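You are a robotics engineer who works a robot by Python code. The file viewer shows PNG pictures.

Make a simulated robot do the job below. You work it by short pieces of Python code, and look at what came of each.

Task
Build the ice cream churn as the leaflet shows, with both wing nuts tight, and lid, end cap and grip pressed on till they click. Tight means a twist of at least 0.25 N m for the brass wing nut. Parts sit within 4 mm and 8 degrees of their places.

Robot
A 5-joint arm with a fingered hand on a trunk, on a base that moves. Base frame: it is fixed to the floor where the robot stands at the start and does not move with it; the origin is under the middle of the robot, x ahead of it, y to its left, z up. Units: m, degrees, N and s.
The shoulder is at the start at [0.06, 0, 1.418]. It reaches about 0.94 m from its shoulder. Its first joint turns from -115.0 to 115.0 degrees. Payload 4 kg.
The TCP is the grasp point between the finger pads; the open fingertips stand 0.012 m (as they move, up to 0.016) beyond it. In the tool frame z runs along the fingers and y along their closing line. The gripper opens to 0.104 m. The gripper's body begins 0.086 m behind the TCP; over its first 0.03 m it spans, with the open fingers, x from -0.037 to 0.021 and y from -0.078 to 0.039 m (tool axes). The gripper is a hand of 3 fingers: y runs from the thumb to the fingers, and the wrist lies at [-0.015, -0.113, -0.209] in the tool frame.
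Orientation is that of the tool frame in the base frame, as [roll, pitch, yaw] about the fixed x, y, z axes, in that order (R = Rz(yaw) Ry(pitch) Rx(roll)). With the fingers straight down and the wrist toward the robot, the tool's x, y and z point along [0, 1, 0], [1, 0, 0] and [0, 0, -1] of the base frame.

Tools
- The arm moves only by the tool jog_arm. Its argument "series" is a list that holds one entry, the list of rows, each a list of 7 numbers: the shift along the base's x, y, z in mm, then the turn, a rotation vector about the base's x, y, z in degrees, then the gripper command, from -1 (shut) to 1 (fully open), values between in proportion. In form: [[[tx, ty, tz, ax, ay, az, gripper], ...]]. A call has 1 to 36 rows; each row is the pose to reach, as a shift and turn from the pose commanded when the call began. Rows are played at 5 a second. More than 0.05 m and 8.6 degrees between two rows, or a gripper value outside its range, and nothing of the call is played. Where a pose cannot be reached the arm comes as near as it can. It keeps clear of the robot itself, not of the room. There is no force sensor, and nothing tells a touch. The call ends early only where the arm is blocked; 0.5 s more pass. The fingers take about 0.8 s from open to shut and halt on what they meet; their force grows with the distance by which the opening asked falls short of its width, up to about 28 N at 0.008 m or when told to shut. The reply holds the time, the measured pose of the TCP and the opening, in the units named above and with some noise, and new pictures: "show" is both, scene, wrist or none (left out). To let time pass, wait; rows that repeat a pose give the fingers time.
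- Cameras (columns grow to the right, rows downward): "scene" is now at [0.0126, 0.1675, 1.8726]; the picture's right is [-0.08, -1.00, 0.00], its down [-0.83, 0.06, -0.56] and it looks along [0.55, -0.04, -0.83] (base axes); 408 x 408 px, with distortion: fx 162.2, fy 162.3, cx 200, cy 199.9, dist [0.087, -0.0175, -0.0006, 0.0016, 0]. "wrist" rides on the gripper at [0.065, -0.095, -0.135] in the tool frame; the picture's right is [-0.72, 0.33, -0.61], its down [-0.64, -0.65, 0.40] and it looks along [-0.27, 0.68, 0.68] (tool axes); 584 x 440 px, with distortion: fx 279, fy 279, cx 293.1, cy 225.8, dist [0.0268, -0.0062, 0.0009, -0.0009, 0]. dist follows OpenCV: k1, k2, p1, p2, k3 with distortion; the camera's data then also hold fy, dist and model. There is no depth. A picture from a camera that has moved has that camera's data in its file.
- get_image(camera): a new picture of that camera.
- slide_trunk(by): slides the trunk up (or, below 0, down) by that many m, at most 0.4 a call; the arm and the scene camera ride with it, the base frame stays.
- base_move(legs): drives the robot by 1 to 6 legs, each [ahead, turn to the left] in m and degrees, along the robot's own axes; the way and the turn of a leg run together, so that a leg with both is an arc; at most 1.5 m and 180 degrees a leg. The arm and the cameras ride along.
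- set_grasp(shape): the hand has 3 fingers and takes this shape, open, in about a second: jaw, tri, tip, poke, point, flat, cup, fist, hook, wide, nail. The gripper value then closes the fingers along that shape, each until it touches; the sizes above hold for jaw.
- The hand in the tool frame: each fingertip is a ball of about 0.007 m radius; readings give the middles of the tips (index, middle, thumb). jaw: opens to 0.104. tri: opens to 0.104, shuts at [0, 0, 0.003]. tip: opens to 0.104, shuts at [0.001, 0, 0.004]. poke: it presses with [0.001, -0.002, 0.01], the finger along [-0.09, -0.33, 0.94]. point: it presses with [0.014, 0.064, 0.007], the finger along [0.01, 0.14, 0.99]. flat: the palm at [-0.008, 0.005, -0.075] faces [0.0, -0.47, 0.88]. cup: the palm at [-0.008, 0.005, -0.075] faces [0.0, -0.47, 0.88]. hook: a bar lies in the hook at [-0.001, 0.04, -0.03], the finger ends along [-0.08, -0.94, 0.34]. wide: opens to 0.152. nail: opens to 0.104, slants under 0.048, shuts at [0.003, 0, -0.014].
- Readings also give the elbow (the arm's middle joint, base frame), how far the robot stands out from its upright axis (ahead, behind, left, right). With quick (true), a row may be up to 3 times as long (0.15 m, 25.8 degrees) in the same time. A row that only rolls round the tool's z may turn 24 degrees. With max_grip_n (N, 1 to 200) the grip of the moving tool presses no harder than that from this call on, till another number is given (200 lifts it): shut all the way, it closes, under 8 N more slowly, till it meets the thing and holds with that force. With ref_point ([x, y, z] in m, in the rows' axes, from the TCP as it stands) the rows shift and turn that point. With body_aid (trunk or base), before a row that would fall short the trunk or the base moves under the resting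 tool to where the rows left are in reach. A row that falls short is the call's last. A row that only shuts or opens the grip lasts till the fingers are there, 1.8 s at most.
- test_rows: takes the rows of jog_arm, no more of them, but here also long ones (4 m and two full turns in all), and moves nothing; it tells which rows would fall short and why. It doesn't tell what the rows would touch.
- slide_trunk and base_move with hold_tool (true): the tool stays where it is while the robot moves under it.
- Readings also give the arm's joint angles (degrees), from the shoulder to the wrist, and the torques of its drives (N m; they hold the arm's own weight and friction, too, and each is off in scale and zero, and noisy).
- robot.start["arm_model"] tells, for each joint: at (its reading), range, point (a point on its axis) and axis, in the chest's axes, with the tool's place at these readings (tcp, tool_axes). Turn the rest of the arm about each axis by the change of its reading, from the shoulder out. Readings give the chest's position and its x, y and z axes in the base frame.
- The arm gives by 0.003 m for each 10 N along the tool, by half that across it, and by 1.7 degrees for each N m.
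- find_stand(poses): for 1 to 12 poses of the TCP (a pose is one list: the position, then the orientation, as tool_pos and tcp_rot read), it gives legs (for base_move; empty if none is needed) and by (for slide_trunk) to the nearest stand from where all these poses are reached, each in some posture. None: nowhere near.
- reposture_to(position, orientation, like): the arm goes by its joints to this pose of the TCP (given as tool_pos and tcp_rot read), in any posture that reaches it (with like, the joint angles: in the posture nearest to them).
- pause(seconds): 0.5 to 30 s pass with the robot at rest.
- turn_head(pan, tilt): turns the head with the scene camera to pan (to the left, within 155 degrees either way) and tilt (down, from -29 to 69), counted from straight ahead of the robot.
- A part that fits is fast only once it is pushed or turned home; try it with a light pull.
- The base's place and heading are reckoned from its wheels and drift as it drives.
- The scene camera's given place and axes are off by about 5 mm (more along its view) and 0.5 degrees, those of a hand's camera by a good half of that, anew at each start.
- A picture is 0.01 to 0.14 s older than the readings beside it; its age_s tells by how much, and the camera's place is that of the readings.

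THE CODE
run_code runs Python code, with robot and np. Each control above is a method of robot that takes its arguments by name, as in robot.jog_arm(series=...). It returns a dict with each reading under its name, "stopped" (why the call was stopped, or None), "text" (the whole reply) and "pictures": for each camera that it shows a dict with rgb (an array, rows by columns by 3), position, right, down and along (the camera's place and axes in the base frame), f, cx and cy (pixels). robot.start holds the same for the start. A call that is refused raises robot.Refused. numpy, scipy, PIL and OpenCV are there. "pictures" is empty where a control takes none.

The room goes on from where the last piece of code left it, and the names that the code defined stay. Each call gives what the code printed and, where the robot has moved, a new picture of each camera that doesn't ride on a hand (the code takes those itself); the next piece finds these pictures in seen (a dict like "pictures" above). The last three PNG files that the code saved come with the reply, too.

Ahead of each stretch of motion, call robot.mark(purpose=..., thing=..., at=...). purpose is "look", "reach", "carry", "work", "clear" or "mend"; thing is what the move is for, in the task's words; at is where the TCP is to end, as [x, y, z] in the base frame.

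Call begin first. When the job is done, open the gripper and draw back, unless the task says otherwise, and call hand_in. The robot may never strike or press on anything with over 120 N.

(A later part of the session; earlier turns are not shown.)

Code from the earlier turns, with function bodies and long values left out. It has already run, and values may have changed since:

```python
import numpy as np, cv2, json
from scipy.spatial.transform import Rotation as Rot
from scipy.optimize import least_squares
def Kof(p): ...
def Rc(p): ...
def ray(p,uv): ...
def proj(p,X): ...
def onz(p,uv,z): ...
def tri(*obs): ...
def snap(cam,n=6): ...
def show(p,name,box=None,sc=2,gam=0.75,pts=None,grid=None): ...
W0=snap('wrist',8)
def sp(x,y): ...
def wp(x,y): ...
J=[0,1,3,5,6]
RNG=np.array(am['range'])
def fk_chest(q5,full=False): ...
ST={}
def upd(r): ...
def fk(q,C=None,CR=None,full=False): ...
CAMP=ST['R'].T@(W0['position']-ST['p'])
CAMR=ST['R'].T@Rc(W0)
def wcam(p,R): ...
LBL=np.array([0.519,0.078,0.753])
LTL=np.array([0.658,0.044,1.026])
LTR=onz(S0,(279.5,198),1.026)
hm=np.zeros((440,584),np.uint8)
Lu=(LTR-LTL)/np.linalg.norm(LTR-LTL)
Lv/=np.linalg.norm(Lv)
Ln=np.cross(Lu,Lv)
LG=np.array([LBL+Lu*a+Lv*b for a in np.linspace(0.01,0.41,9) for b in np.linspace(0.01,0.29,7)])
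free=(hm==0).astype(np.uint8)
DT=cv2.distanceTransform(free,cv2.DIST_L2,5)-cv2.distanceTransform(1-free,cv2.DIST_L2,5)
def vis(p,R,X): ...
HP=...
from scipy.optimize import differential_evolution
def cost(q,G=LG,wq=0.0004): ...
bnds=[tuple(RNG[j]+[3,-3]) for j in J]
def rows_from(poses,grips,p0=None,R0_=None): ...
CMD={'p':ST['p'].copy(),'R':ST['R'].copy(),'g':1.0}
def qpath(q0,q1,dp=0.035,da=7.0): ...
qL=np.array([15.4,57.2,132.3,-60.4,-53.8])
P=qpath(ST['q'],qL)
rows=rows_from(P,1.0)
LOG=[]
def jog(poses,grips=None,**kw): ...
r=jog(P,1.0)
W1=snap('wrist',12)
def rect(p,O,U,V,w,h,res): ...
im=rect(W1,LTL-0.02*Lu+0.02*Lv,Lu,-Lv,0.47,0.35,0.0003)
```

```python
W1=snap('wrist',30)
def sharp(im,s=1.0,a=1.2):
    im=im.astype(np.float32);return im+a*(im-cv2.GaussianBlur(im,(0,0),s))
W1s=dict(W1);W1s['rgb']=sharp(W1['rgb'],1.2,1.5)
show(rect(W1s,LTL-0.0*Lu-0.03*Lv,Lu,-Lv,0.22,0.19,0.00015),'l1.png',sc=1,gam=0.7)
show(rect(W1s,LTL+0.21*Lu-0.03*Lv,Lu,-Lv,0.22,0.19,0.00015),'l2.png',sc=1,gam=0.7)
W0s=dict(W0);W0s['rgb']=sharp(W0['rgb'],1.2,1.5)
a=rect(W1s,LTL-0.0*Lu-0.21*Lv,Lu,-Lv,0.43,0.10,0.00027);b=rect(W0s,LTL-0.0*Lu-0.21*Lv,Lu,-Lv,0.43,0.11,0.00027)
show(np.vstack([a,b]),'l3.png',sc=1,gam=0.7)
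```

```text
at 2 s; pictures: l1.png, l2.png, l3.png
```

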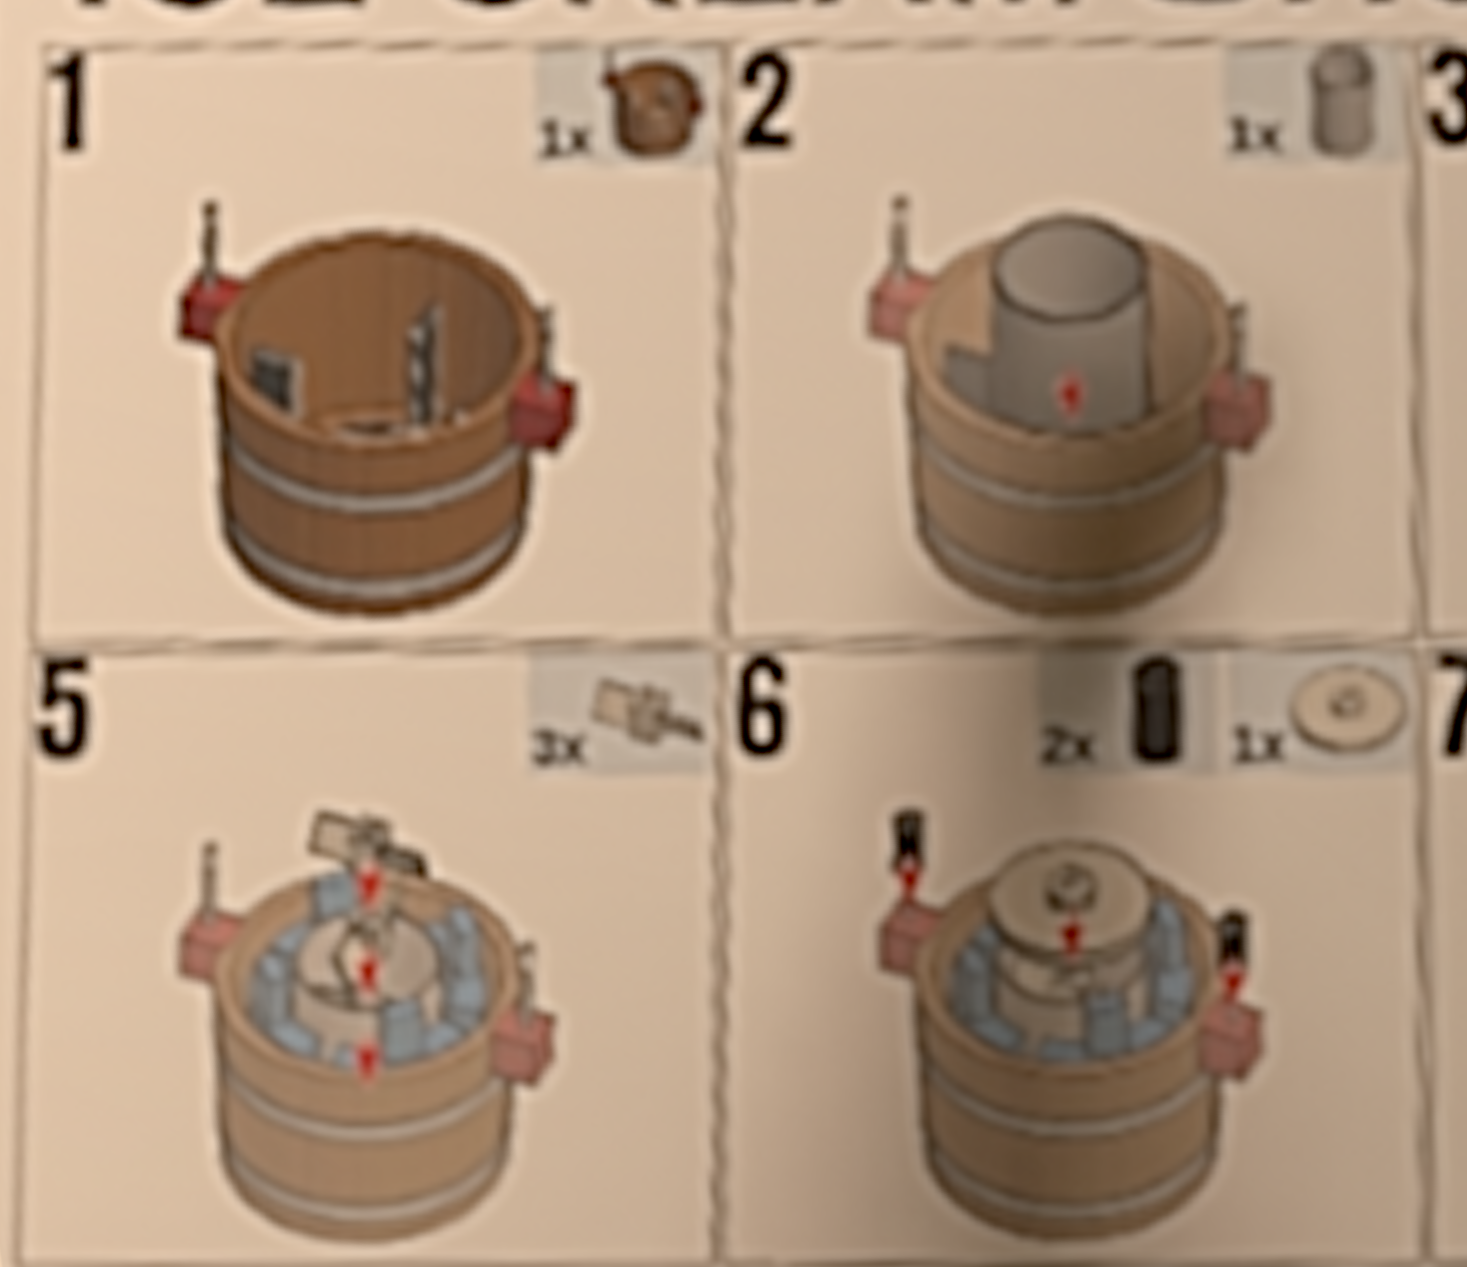

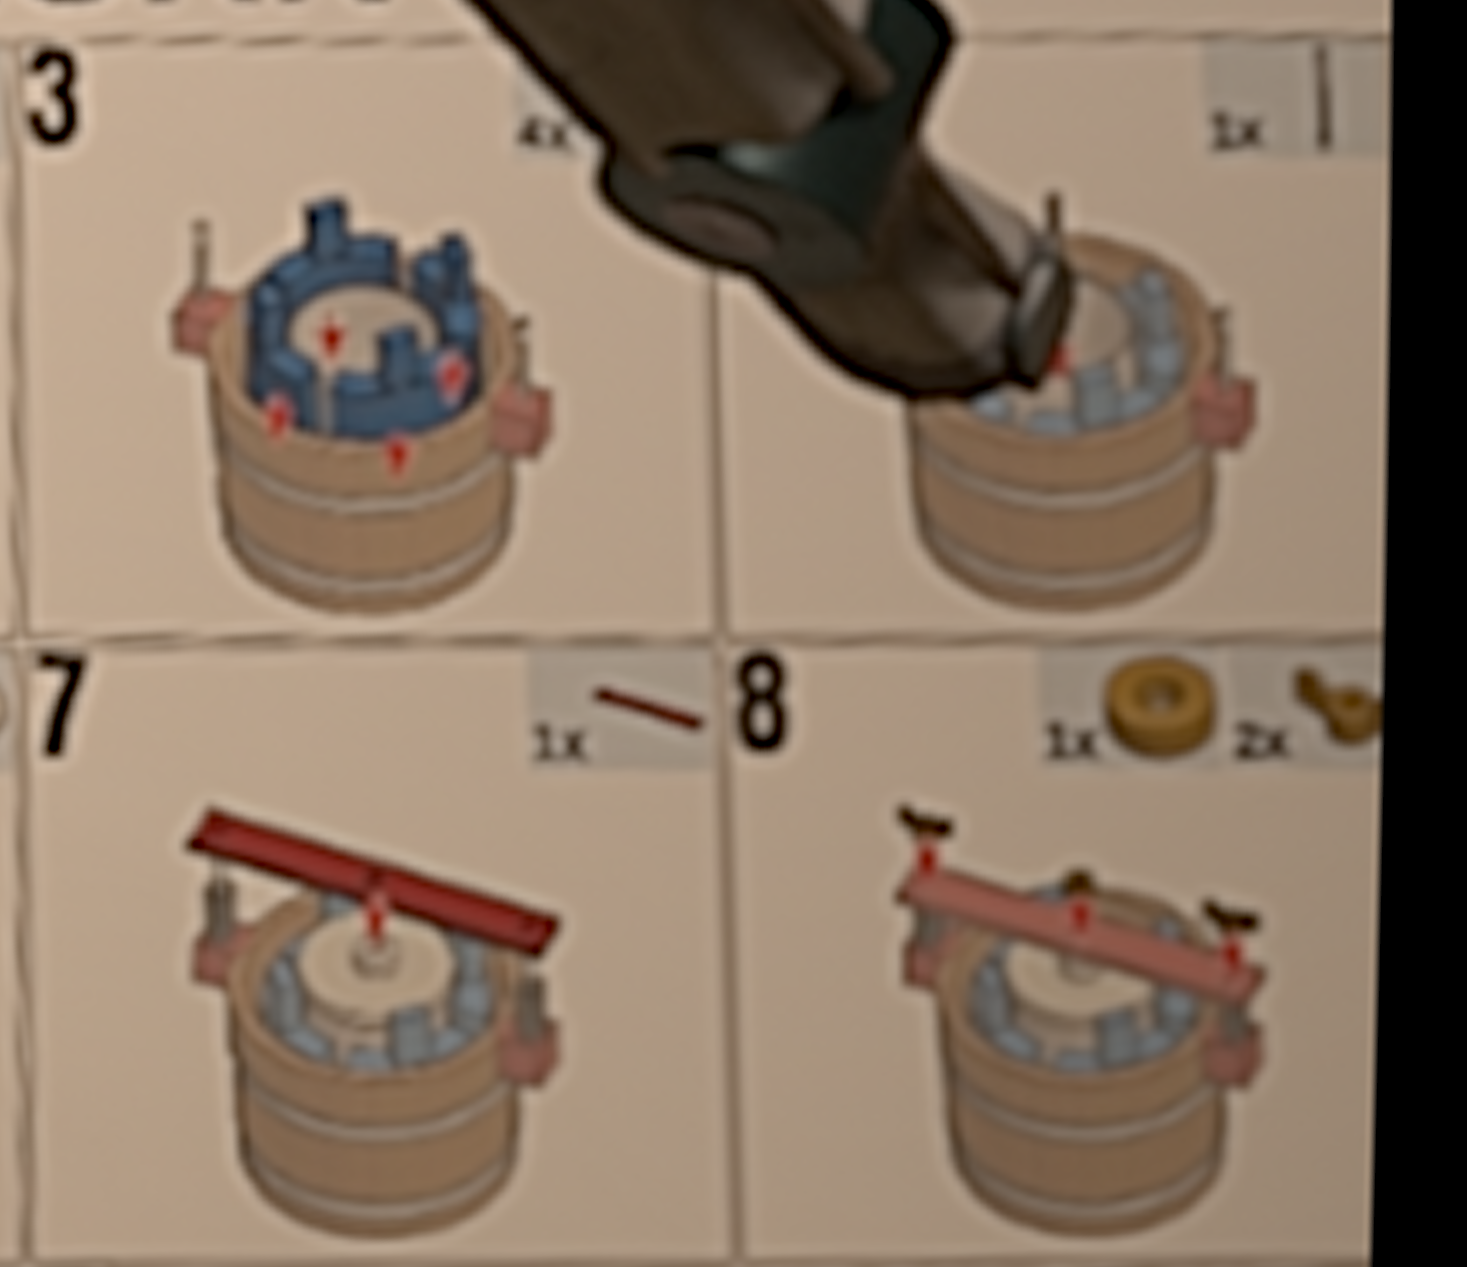

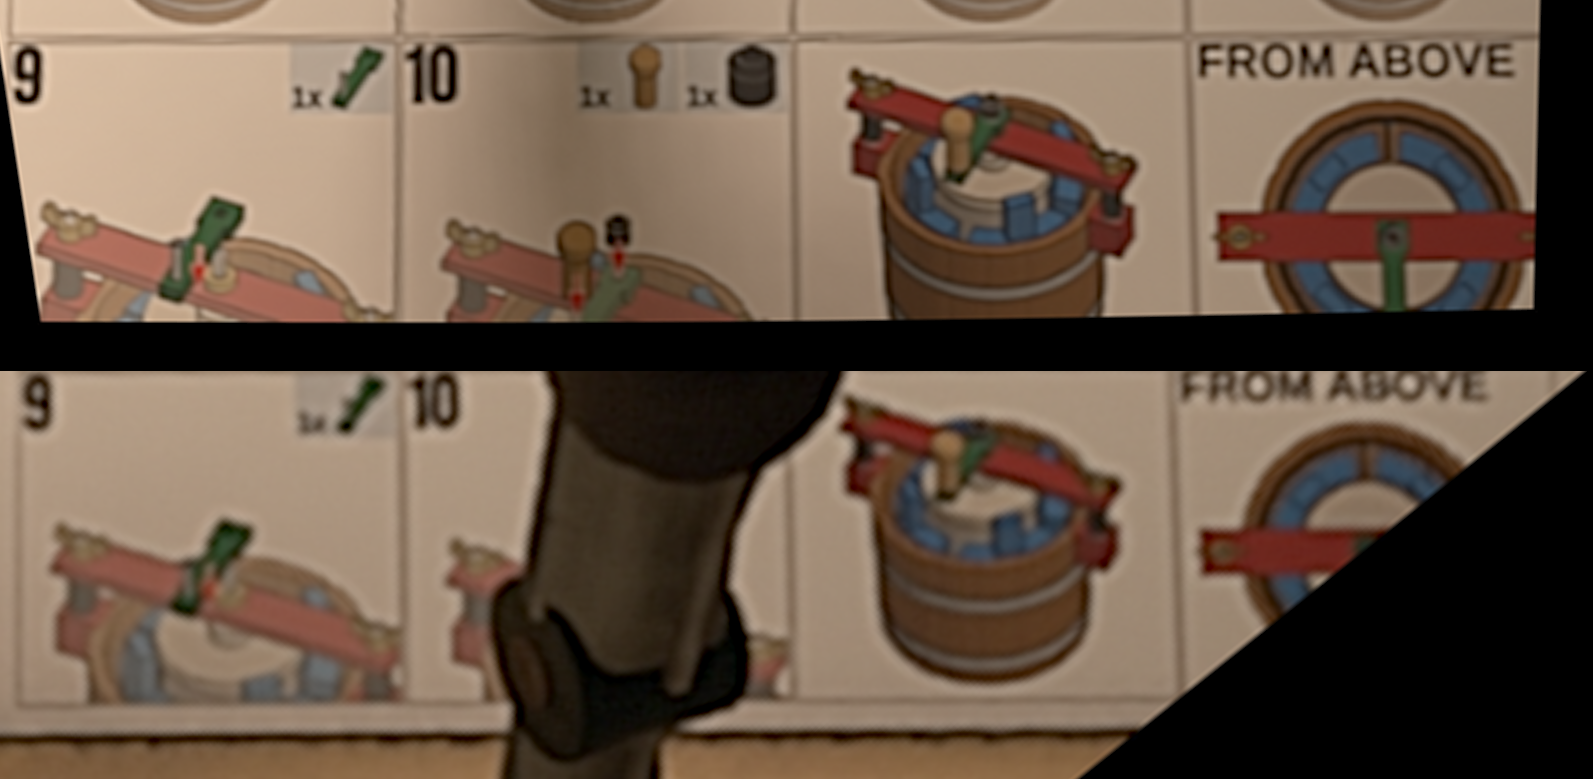

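```python
S1=snap('scene',30)
S1s=dict(S1);S1s['rgb']=sharp(S1['rgb'],1.0,1.2)
show(S1s,'s1.png',(130,150,290,250),9,grid=10)
```

```text
at 2 s; pictures: s1.png
```

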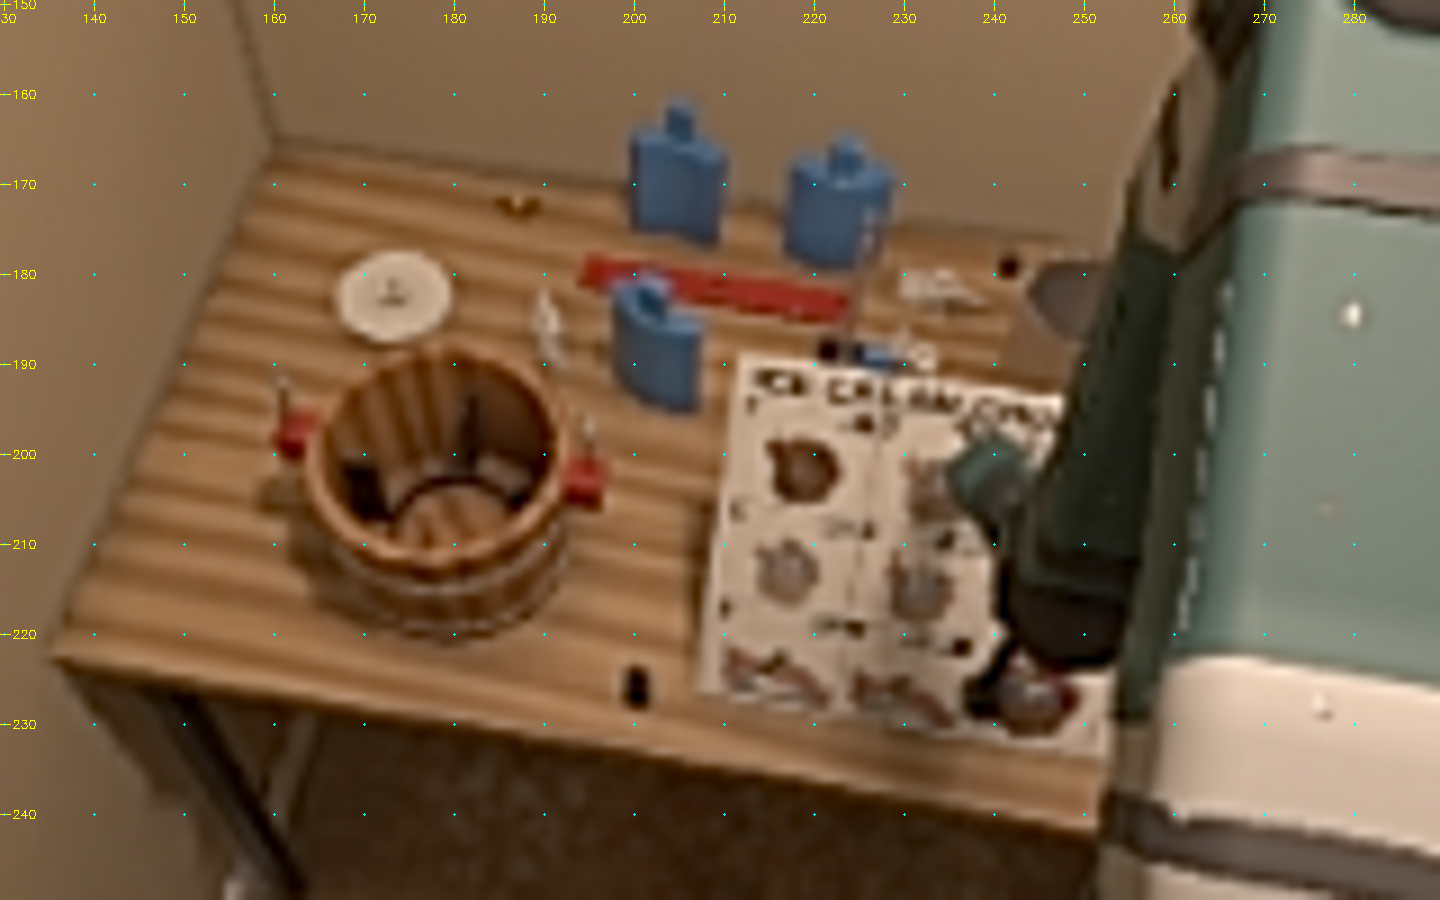

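```python
show(S1s,'s1.png',(90,200,408,408),4.5,grid=20,gam=0.55)
for z in (1.0,1.1,1.2,1.25,1.3):
    print(z,[onz(S1,uv,z)[:2] for uv in [(188,275),(188,325),(303,325),(215,257),(235,254)]])
for n,uv,z in [('leg foot',(163,249),0),('stool',(140,358),0.45),('wallfloor',(160,243),0),('wallfloor',(110,390),0),('cab front',(277,220),0.8),('cab front',(400,240),0.8),('cab foot',(335,265),0)]:
    print(n,onz(S1,uv,z))
```

```text
1.0 [array([0.1595, 0.2153]), array([-0.0252,  0.2209]), array([-0.0521, -0.2499]), array([0.233 , 0.0727]), array([ 0.241 , -0.0335])]
1.1 [array([0.1427, 0.2098]), array([-0.0209,  0.2148]), array([-0.0447, -0.2021]), array([0.2078, 0.0836]), array([ 0.2148, -0.0104])]
1.2 [array([0.1258, 0.2043]), array([-0.0166,  0.2087]), array([-0.0373, -0.1542]), array([0.1825, 0.0945]), array([0.1886, 0.0126])]
1.25 [array([0.1174, 0.2016]), array([-0.0144,  0.2056]), array([-0.0336, -0.1303]), array([0.1698, 0.0999]), array([0.1755, 0.0241])]
1.3 [array([0.109 , 0.1988]), array([-0.0123,  0.2025]), array([-0.0299, -0.1064]), array([0.1572, 0.1053]), array([0.1625, 0.0356])]
leg foot [0.6194 0.5465 0.    ]
stool [-0.1761  0.553   0.45  ]
wallfloor [0.6923 0.5854 0.    ]
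wallfloor [-0.3821  0.8705  0.    ]
cab front [ 0.5121 -0.4268  0.8   ]
cab front [ 0.3262 -1.1269  0.8   ]
cab foot [ 0.3368 -1.2727  0.    ]
at 2 s; pictures: s1.png
```

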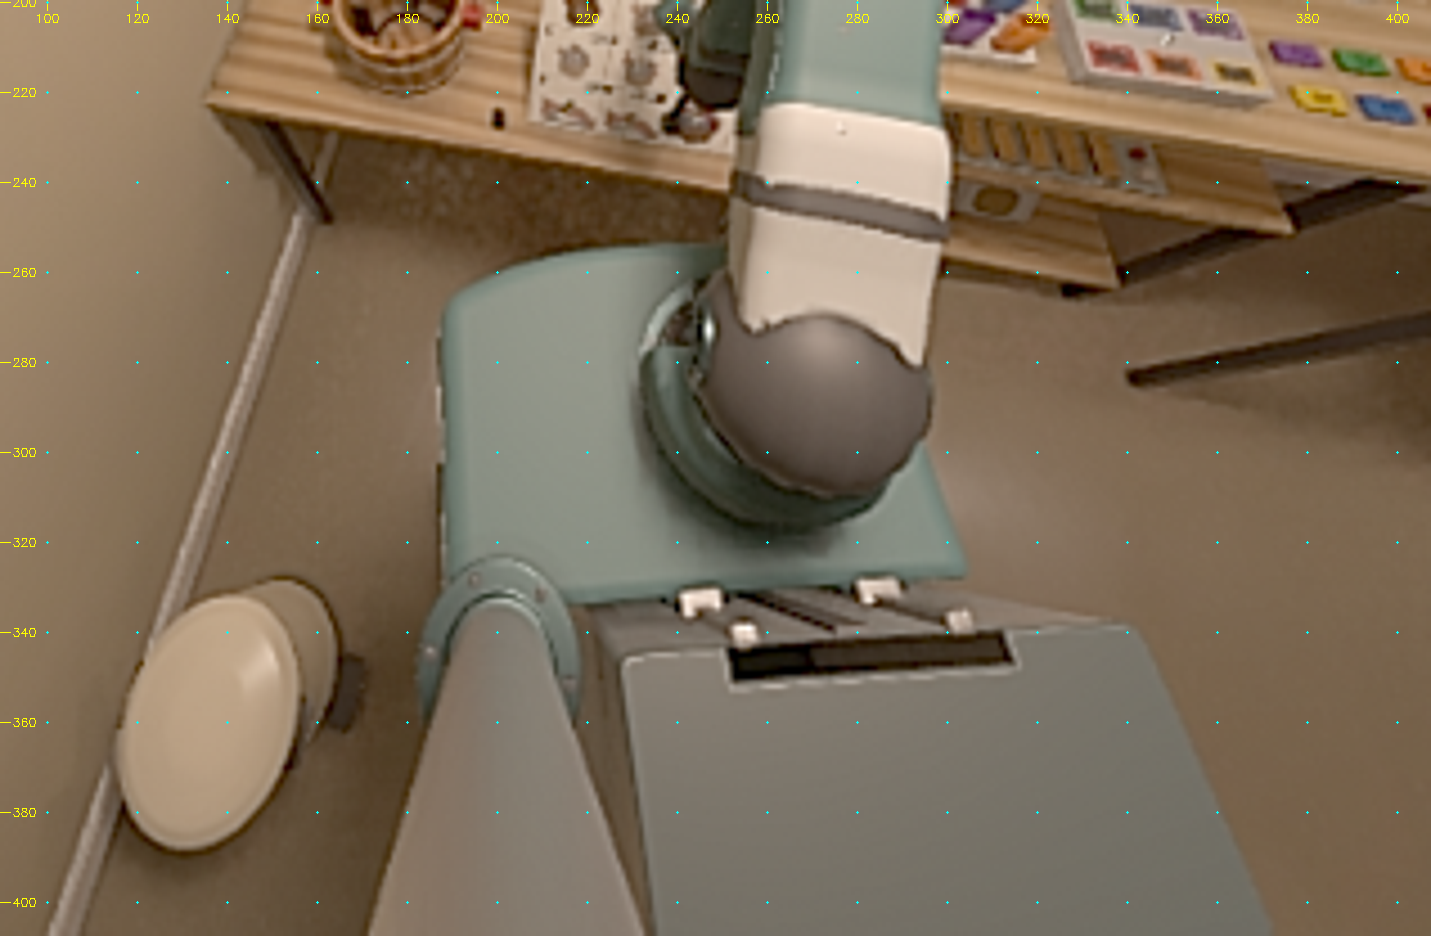

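```python
TH=np.radians(-14.5);Dv=np.array([np.cos(TH),np.sin(TH),0]);Lw=np.array([-np.sin(TH),np.cos(TH),0]);Z=np.array([0,0,1.])
def dl(X): X=np.array(X);return np.array([X@Dv,X@Lw,X[...,2]]).T
def xy(d,l,z): return d*Dv+l*Lw+z*Z
def Rz(a): return Rot.from_euler('z',a,degrees=True).as_matrix()
def ik(P,up=(0,0,-1),ref=(0,0,0),q0=None,C=None,CR=None,flip=False):
    "put tool point ref at P with tool-frame vector up pointing up"
    up=np.array(up,float);up/=np.linalg.norm(up);ref=np.array(ref,float);P=np.array(P,float)
    C_=ST['C'] if C is None else C; CR_=ST['CR'] if CR is None else CR
    if q0 is None:
        v=CR_.T@(P-C_)-[0.06,0,0];az=-np.degrees(np.arctan2(v[1],v[0]))
        q0=[az,60,90,-20,0] if not flip else [az,60,80,60,170*flip]
    def f(q):
        p,R=fk(q,C_,CR_);return np.r_[(p+R@ref-P)*10,R@up-Z]
    r=least_squares(f,np.clip(q0,RNG[J,0]+.2,RNG[J,1]-.2),bounds=(RNG[J,0],RNG[J,1]),x_scale=50,xtol=1e-10,ftol=1e-12)
    return r.x,np.linalg.norm(r.fun)
print([proj(S1,(x,0.326,z)) for x,z in [(0.29,0.1),(0,0.1),(-0.28,0.1),(0.29,0.25),(0,0.25)]])
print('bin',dl(onz(S1,(168,355),0)),onz(S1,(168,355),0),onz(S1,(155,360),0.35))
Cn=xy(0.20,0.22,1.22);CRn=Rz(-14.5);print(Cn)
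for d,l,z in[(0.80,-0.06,1.12),(0.858,-0.077,0.88),(0.577,0.436,1.05),(0.577,0.436,0.88),(0.99,-0.17,0.765),(0.99,-0.03,0.765),(0.98,0.47,0.765)]:
    q,e=ik(xy(d,l,z),C=Cn,CR=CRn);print(d,l,z,q,round(e,4),dl(fk(q,Cn,CRn,True)[2][2:4]).round(3).tolist())
```

```text
[array([181.7932, 277.9705]), array([182.006 , 315.8272]), array([182.245 , 363.5739]), array([180.2889, 275.1865]), array([180.3109, 316.1777])]
bin [-0.3446  0.3763  0.    ] [-0.2394  0.4506  0.    ] [-0.2076  0.4813  0.35  ]
[0.2487 0.1629 1.22  ]
0.8 -0.06 1.12 [28.8159 26.5842 99.3054 17.107  -0.0022] 0.0 [[0.422, 0.131, 1.507], [0.693, -0.018, 1.329]]
0.858 -0.077 0.88 [27.696  60.7483 83.0487 -0.8002 -0.0023] 0.0 [[0.538, 0.074, 1.353], [0.75, -0.038, 1.089]]
0.577 0.436 1.05 [-32.0338   5.4842 146.3878  -8.8696  -0.0019] 0.0 [[0.319, 0.257, 1.554], [0.489, 0.363, 1.259]]
0.577 0.436 0.88 [-32.0316  42.3848 141.4739 -40.8564  -0.0019] 0.0 [[0.477, 0.356, 1.446], [0.489, 0.363, 1.089]]
0.99 -0.17 0.765 [ 29.246  106.52    12.314   10.0633   1.5314] 0.3487 [[0.535, 0.066, 1.088], [0.821, -0.094, 0.95]]
0.99 -0.03 0.765 [ 20.0259 104.502   12.314   25.0331   0.17  ] 0.0241 [[0.56, 0.111, 1.099], [0.873, -0.004, 0.972]]
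0.98 0.47 0.765 [-18.0228  97.9351  25.1163  19.9497  -0.0029] 0.0 [[0.575, 0.322, 1.136], [0.877, 0.421, 0.974]]
at 2 s; pictures: none, as the robot has not moved
```

```python
q1,e=ik(xy(0.78,-0.06,1.12),C=Cn,CR=CRn)
P=qpath(ST['q'],q1);print(len(P))
def leafclear(Q):
    a=(Q-LBL)@Lu;b=(Q-LBL)@Lv;c=(Q-LBL)@Ln
    return np.sqrt(np.clip(-a,0,None)**2+np.clip(a-0.43,0,None)**2+np.clip(b-0.31,0,None)**2+c**2)
cl=[leafclear(HP@R.T+p).min() for p,R in P];print(np.round(cl,3))
assert min(cl)>0.05
robot.mark(purpose='reach',thing='can',at=list(map(float,xy(0.78,-0.06,1.12))))
jog(P,1.0)
def sync(r=None):
    if r is not None: upd(r)
    CMD.update(p=ST['p'].copy(),R=ST['R'].copy())
r=robot.base_move(legs=[[0,33.0],[0.297,0],[0,-47.5]]);sync(r);print(r['text'])
S2=snap('scene',16);W2=snap('wrist',10)
show(W2,'w2.png',sc=2)
show(S2,'s2.png',(110,150,330,300),6.5,grid=10)
```

```text
13
[0.06  0.051 0.047 0.054 0.074 0.101 0.132 0.165 0.194 0.222 0.25  0.275 0.292]
Traceback (most recent call last):
  File "code11", line 8, in <module>
    assert min(cl)>0.05
           ^^^^^^^^^^^^
AssertionError
at 2 s; pictures: none, as the robot has not moved
```

```python
robot.mark(purpose='reach',thing='can',at=list(map(float,xy(0.78,-0.06,1.12))))
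jog(P,1.0)
def sync(r=None):
    if r is not None: upd(r)
    CMD.update(p=ST['p'].copy(),R=ST['R'].copy())
r=robot.base_move(legs=[[0,33.0],[0.297,0],[0,-47.5]]);sync(r);print(r['text'])
S2=snap('scene',16);W2=snap('wrist',10)
show(W2,'w2.png',sc=2)
show(S2,'s2.png',(110,150,330,300),6.5,grid=10)
```

```text
t 5.6 stop None pos [ 0.5812 -0.2766  1.3189] err mm [0.6 1.7 0.6] deg [ 0.1 -0.   0. ] w 0.1038 q [ 29.5  24.1 102.9  16.1   0.2] tq [  0.39 -14.47  -7.24  -0.64  -0.02] chest [0.0005 0.0016 1.4183]
clock: 11.4
tool_pos: [0.7376, -0.2602, 1.3189]
tcp_rot: [-179.9, -0.2, 44.5]
width: 0.1038
shape: jaw
fingertips: [[0.0064, 0.0578, 0.0032], [-0.0114, 0.0595, 0.0034], [0.0, -0.0584, 0.0023]]
joint angles: [29.5, 24.1, 0.0, 103.0, 0.0, 15.9, 0.3]
joint torques: [0.74, -14.15, 0.74, -7.35, 0.01, -0.63, -0.09]
elbow: [0.4308, 0.0253, 1.7131]
trunk travel left (down, up): [-0.931, 0.059]
robot x, y, heading: [0.2498, 0.1667, -15.5]
stands out: [0.647, 0.286, 0.326, 0.333]
chest position: [0.2543, 0.1667, 1.4187]
chest axes: [[0.9624, -0.2716, 0.0], [0.2716, 0.9624, -0.0002], [0.0001, 0.0002, 1.0]]
head pan, tilt: [-4.3, 56.2]
at 11 s; pictures: scene, w2.png, s2.png
```

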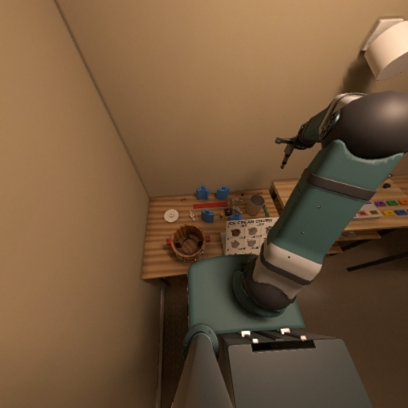

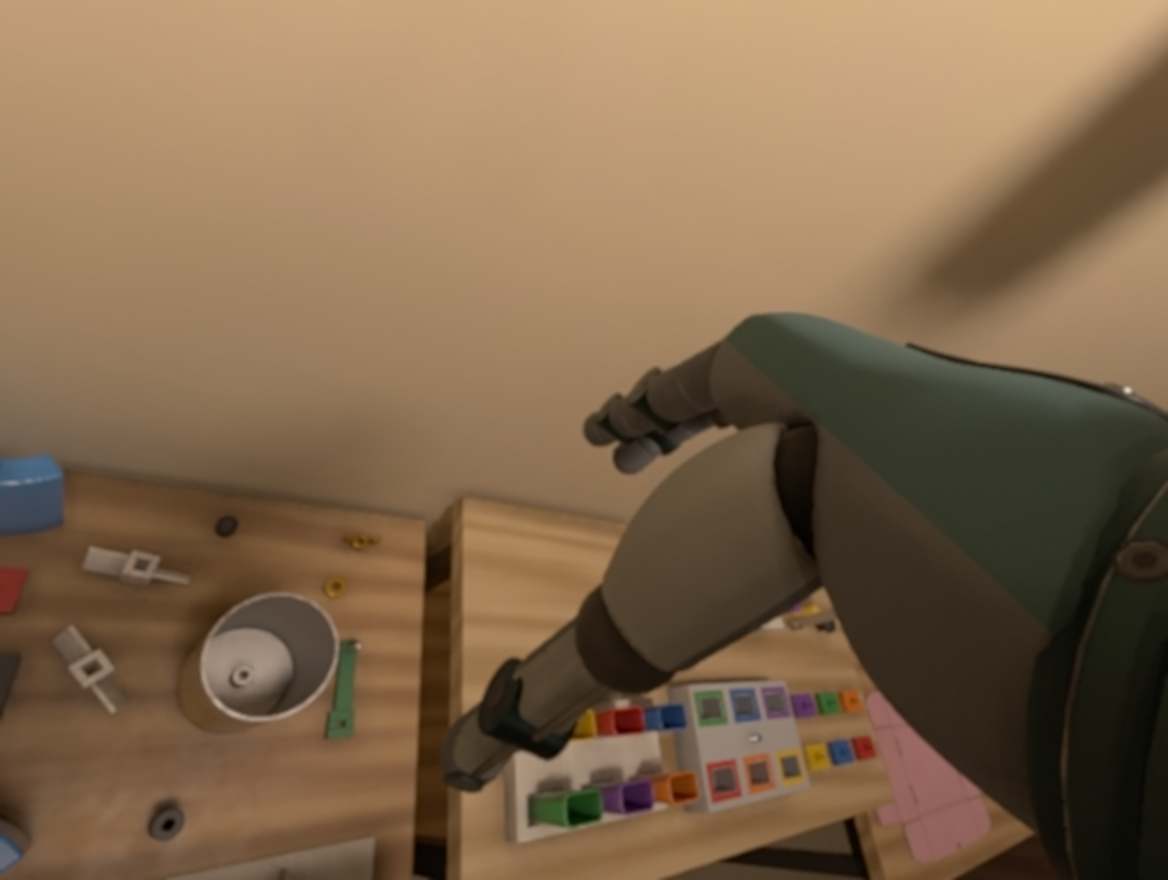

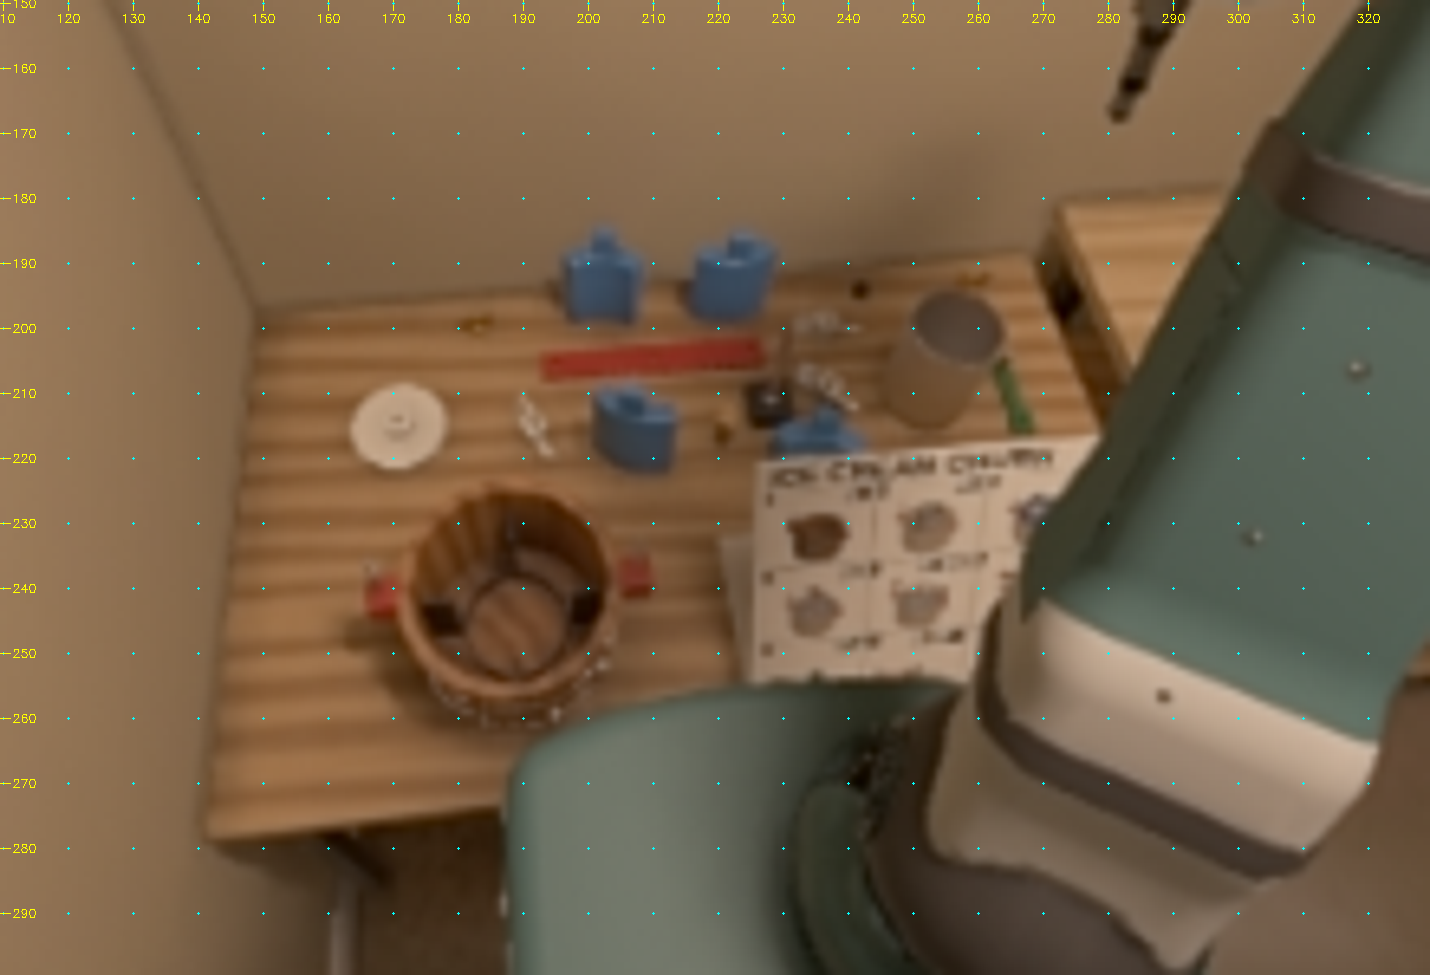

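```python
r=robot.slide_trunk(by=-0.2);sync(r);print(r['text'])
S3=snap('scene',24);W3=snap('wrist',16)
show(W3,'w3.png',(0,140,330,440),sc=4,grid=20)
S3s=dict(S3);S3s['rgb']=sharp(S3['rgb'],1.0,1.0)
show(S3s,'s3.png',(130,165,300,275),9,grid=10)
```

```text
clock: 14.4
tool_pos: [0.7403, -0.2613, 1.1202]
tcp_rot: [180.0, -0.2, 44.7]
width: 0.1038
shape: jaw
fingertips: [[0.0064, 0.0578, 0.0032], [-0.0114, 0.0595, 0.0034], [0.0, -0.0584, 0.0023]]
joint angles: [29.5, 24.1, 0.0, 102.9, 0.0, 16.0, 0.3]
joint torques: [0.35, -13.57, 0.71, -7.21, 0.02, -0.64, -0.05]
elbow: [0.4311, 0.0282, 1.5137]
trunk travel left (down, up): [-0.731, 0.259]
robot x, y, heading: [0.2498, 0.1667, -15.4]
stands out: [0.647, 0.286, 0.326, 0.334]
chest position: [0.2545, 0.164, 1.2186]
chest axes: [[0.9627, -0.2705, -0.0001], [0.2705, 0.9627, 0.0001], [0.0001, -0.0001, 1.0]]
head pan, tilt: [-4.3, 56.2]
at 14 s; pictures: scene, w3.png, s3.png
```

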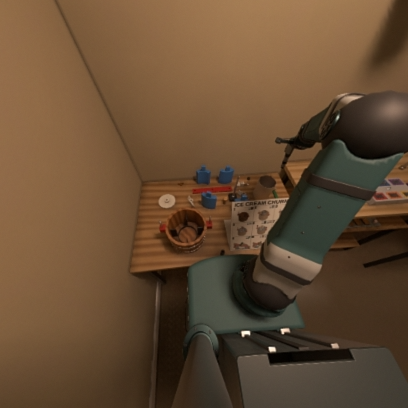

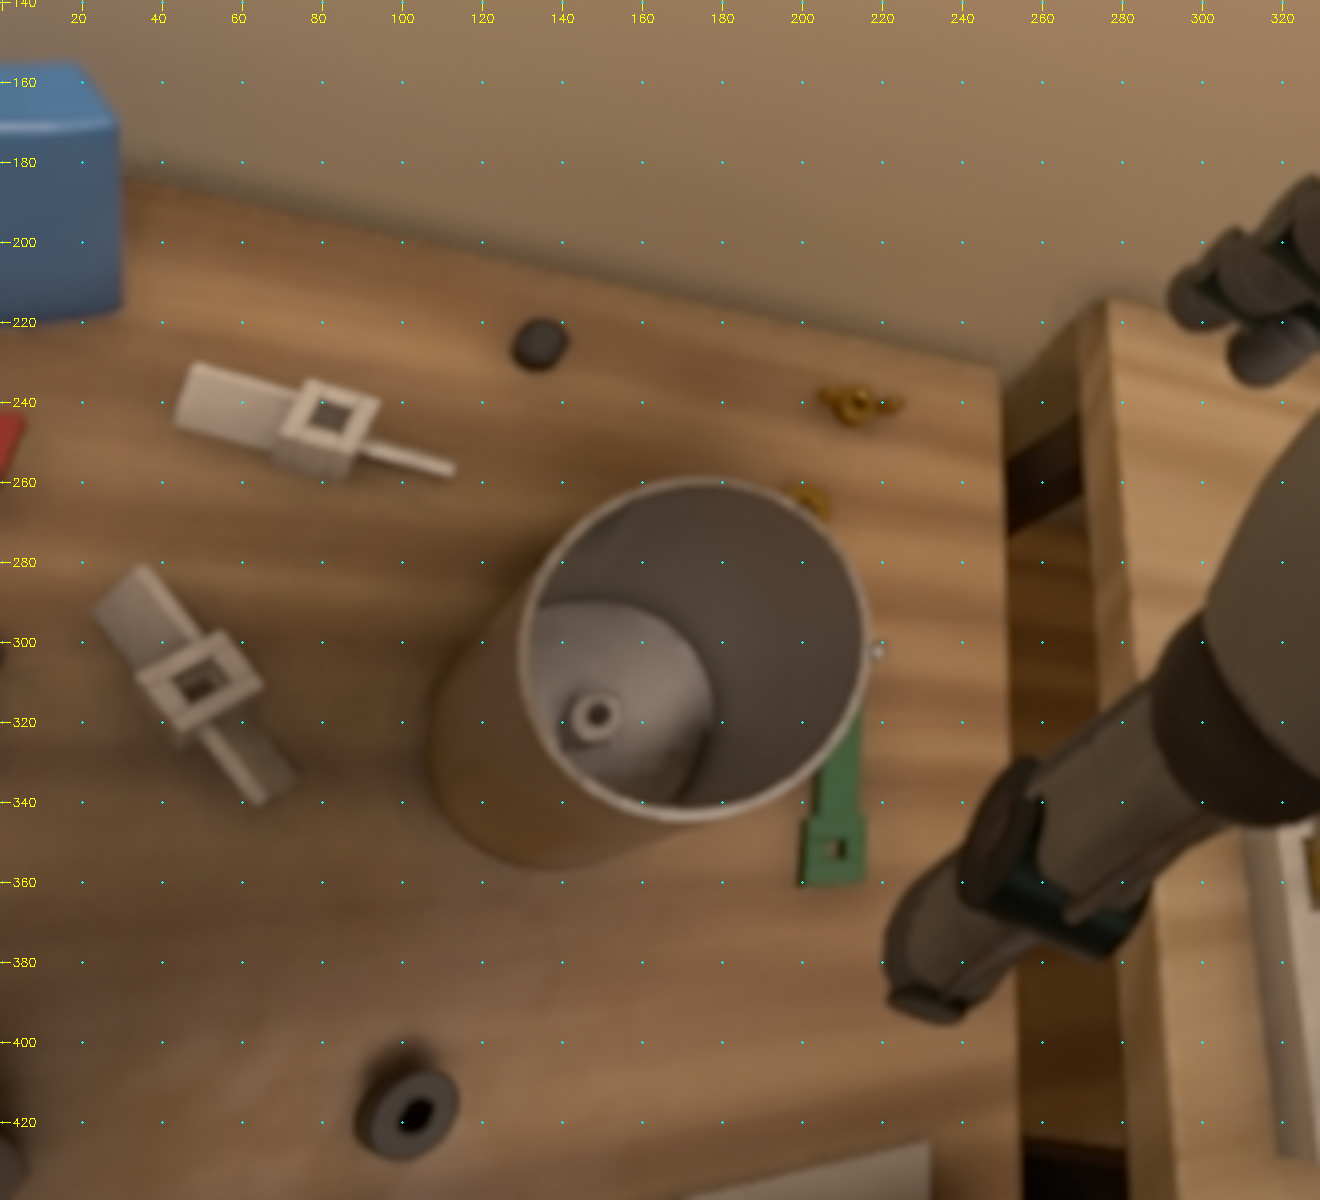

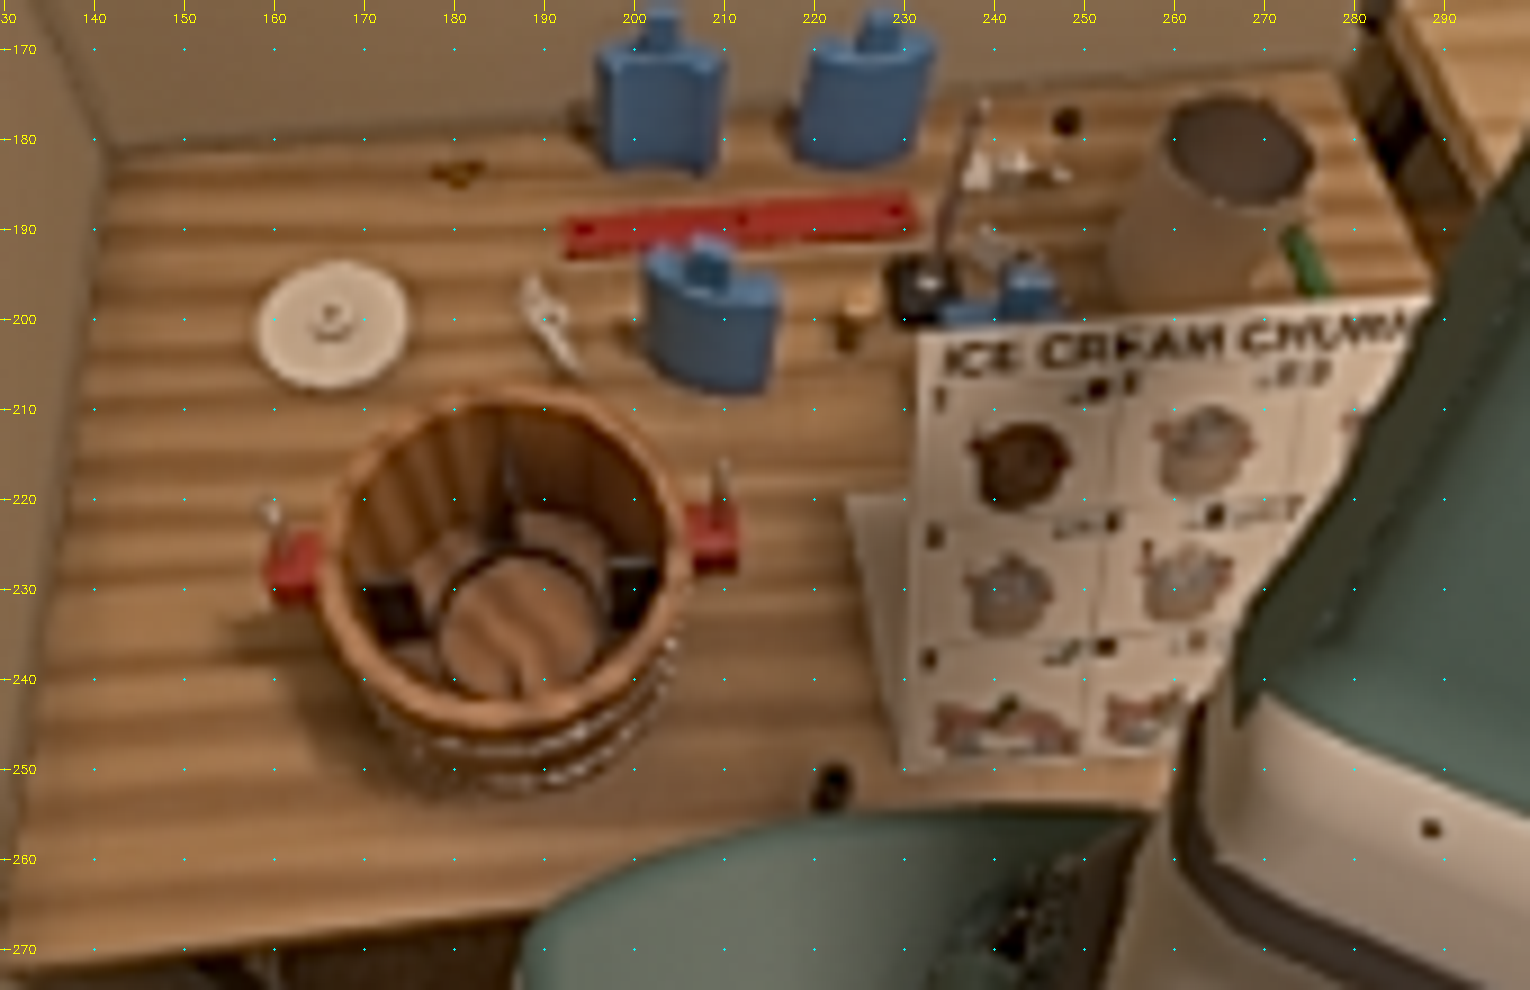

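```python
for i in range(4):
    g=robot.get_image(camera='wrist');p=g['pictures']['wrist'];print(list(g.keys()),p['position'],p['along'],p['right'])
print(ST['R'].T@(W3['position']-ST['p']),(ST['R'].T@Rc(W3)).T)
print(fk(ST['q'])[0],ST['p'])
show(W2,'w2.png',(0,200,240,440),sc=5,grid=20)
```

```text
['stopped', 'text', 'taken', 'pictures'] [ 0.7187 -0.1475  1.2551] [ 0.2879 -0.6742 -0.6801] [-0.285  -0.7383  0.6113]
['stopped', 'text', 'taken', 'pictures'] [ 0.7187 -0.1475  1.2551] [ 0.2879 -0.6742 -0.6801] [-0.285  -0.7383  0.6113]
['stopped', 'text', 'taken', 'pictures'] [ 0.7187 -0.1475  1.2551] [ 0.2879 -0.6742 -0.6801] [-0.285  -0.7383  0.6113]
['stopped', 'text', 'taken', 'pictures'] [ 0.7187 -0.1475  1.2551] [ 0.2879 -0.6742 -0.6801] [-0.285  -0.7383  0.6113]
[ 0.0652 -0.0961 -0.1347] [[-0.7198  0.3243 -0.6138]
 [-0.6387 -0.6558  0.4025]
 [-0.272   0.6817  0.6792]]
[ 0.7402 -0.2616  1.1204] [ 0.7403 -0.2613  1.1202]
at 14 s; pictures: w2.png
```

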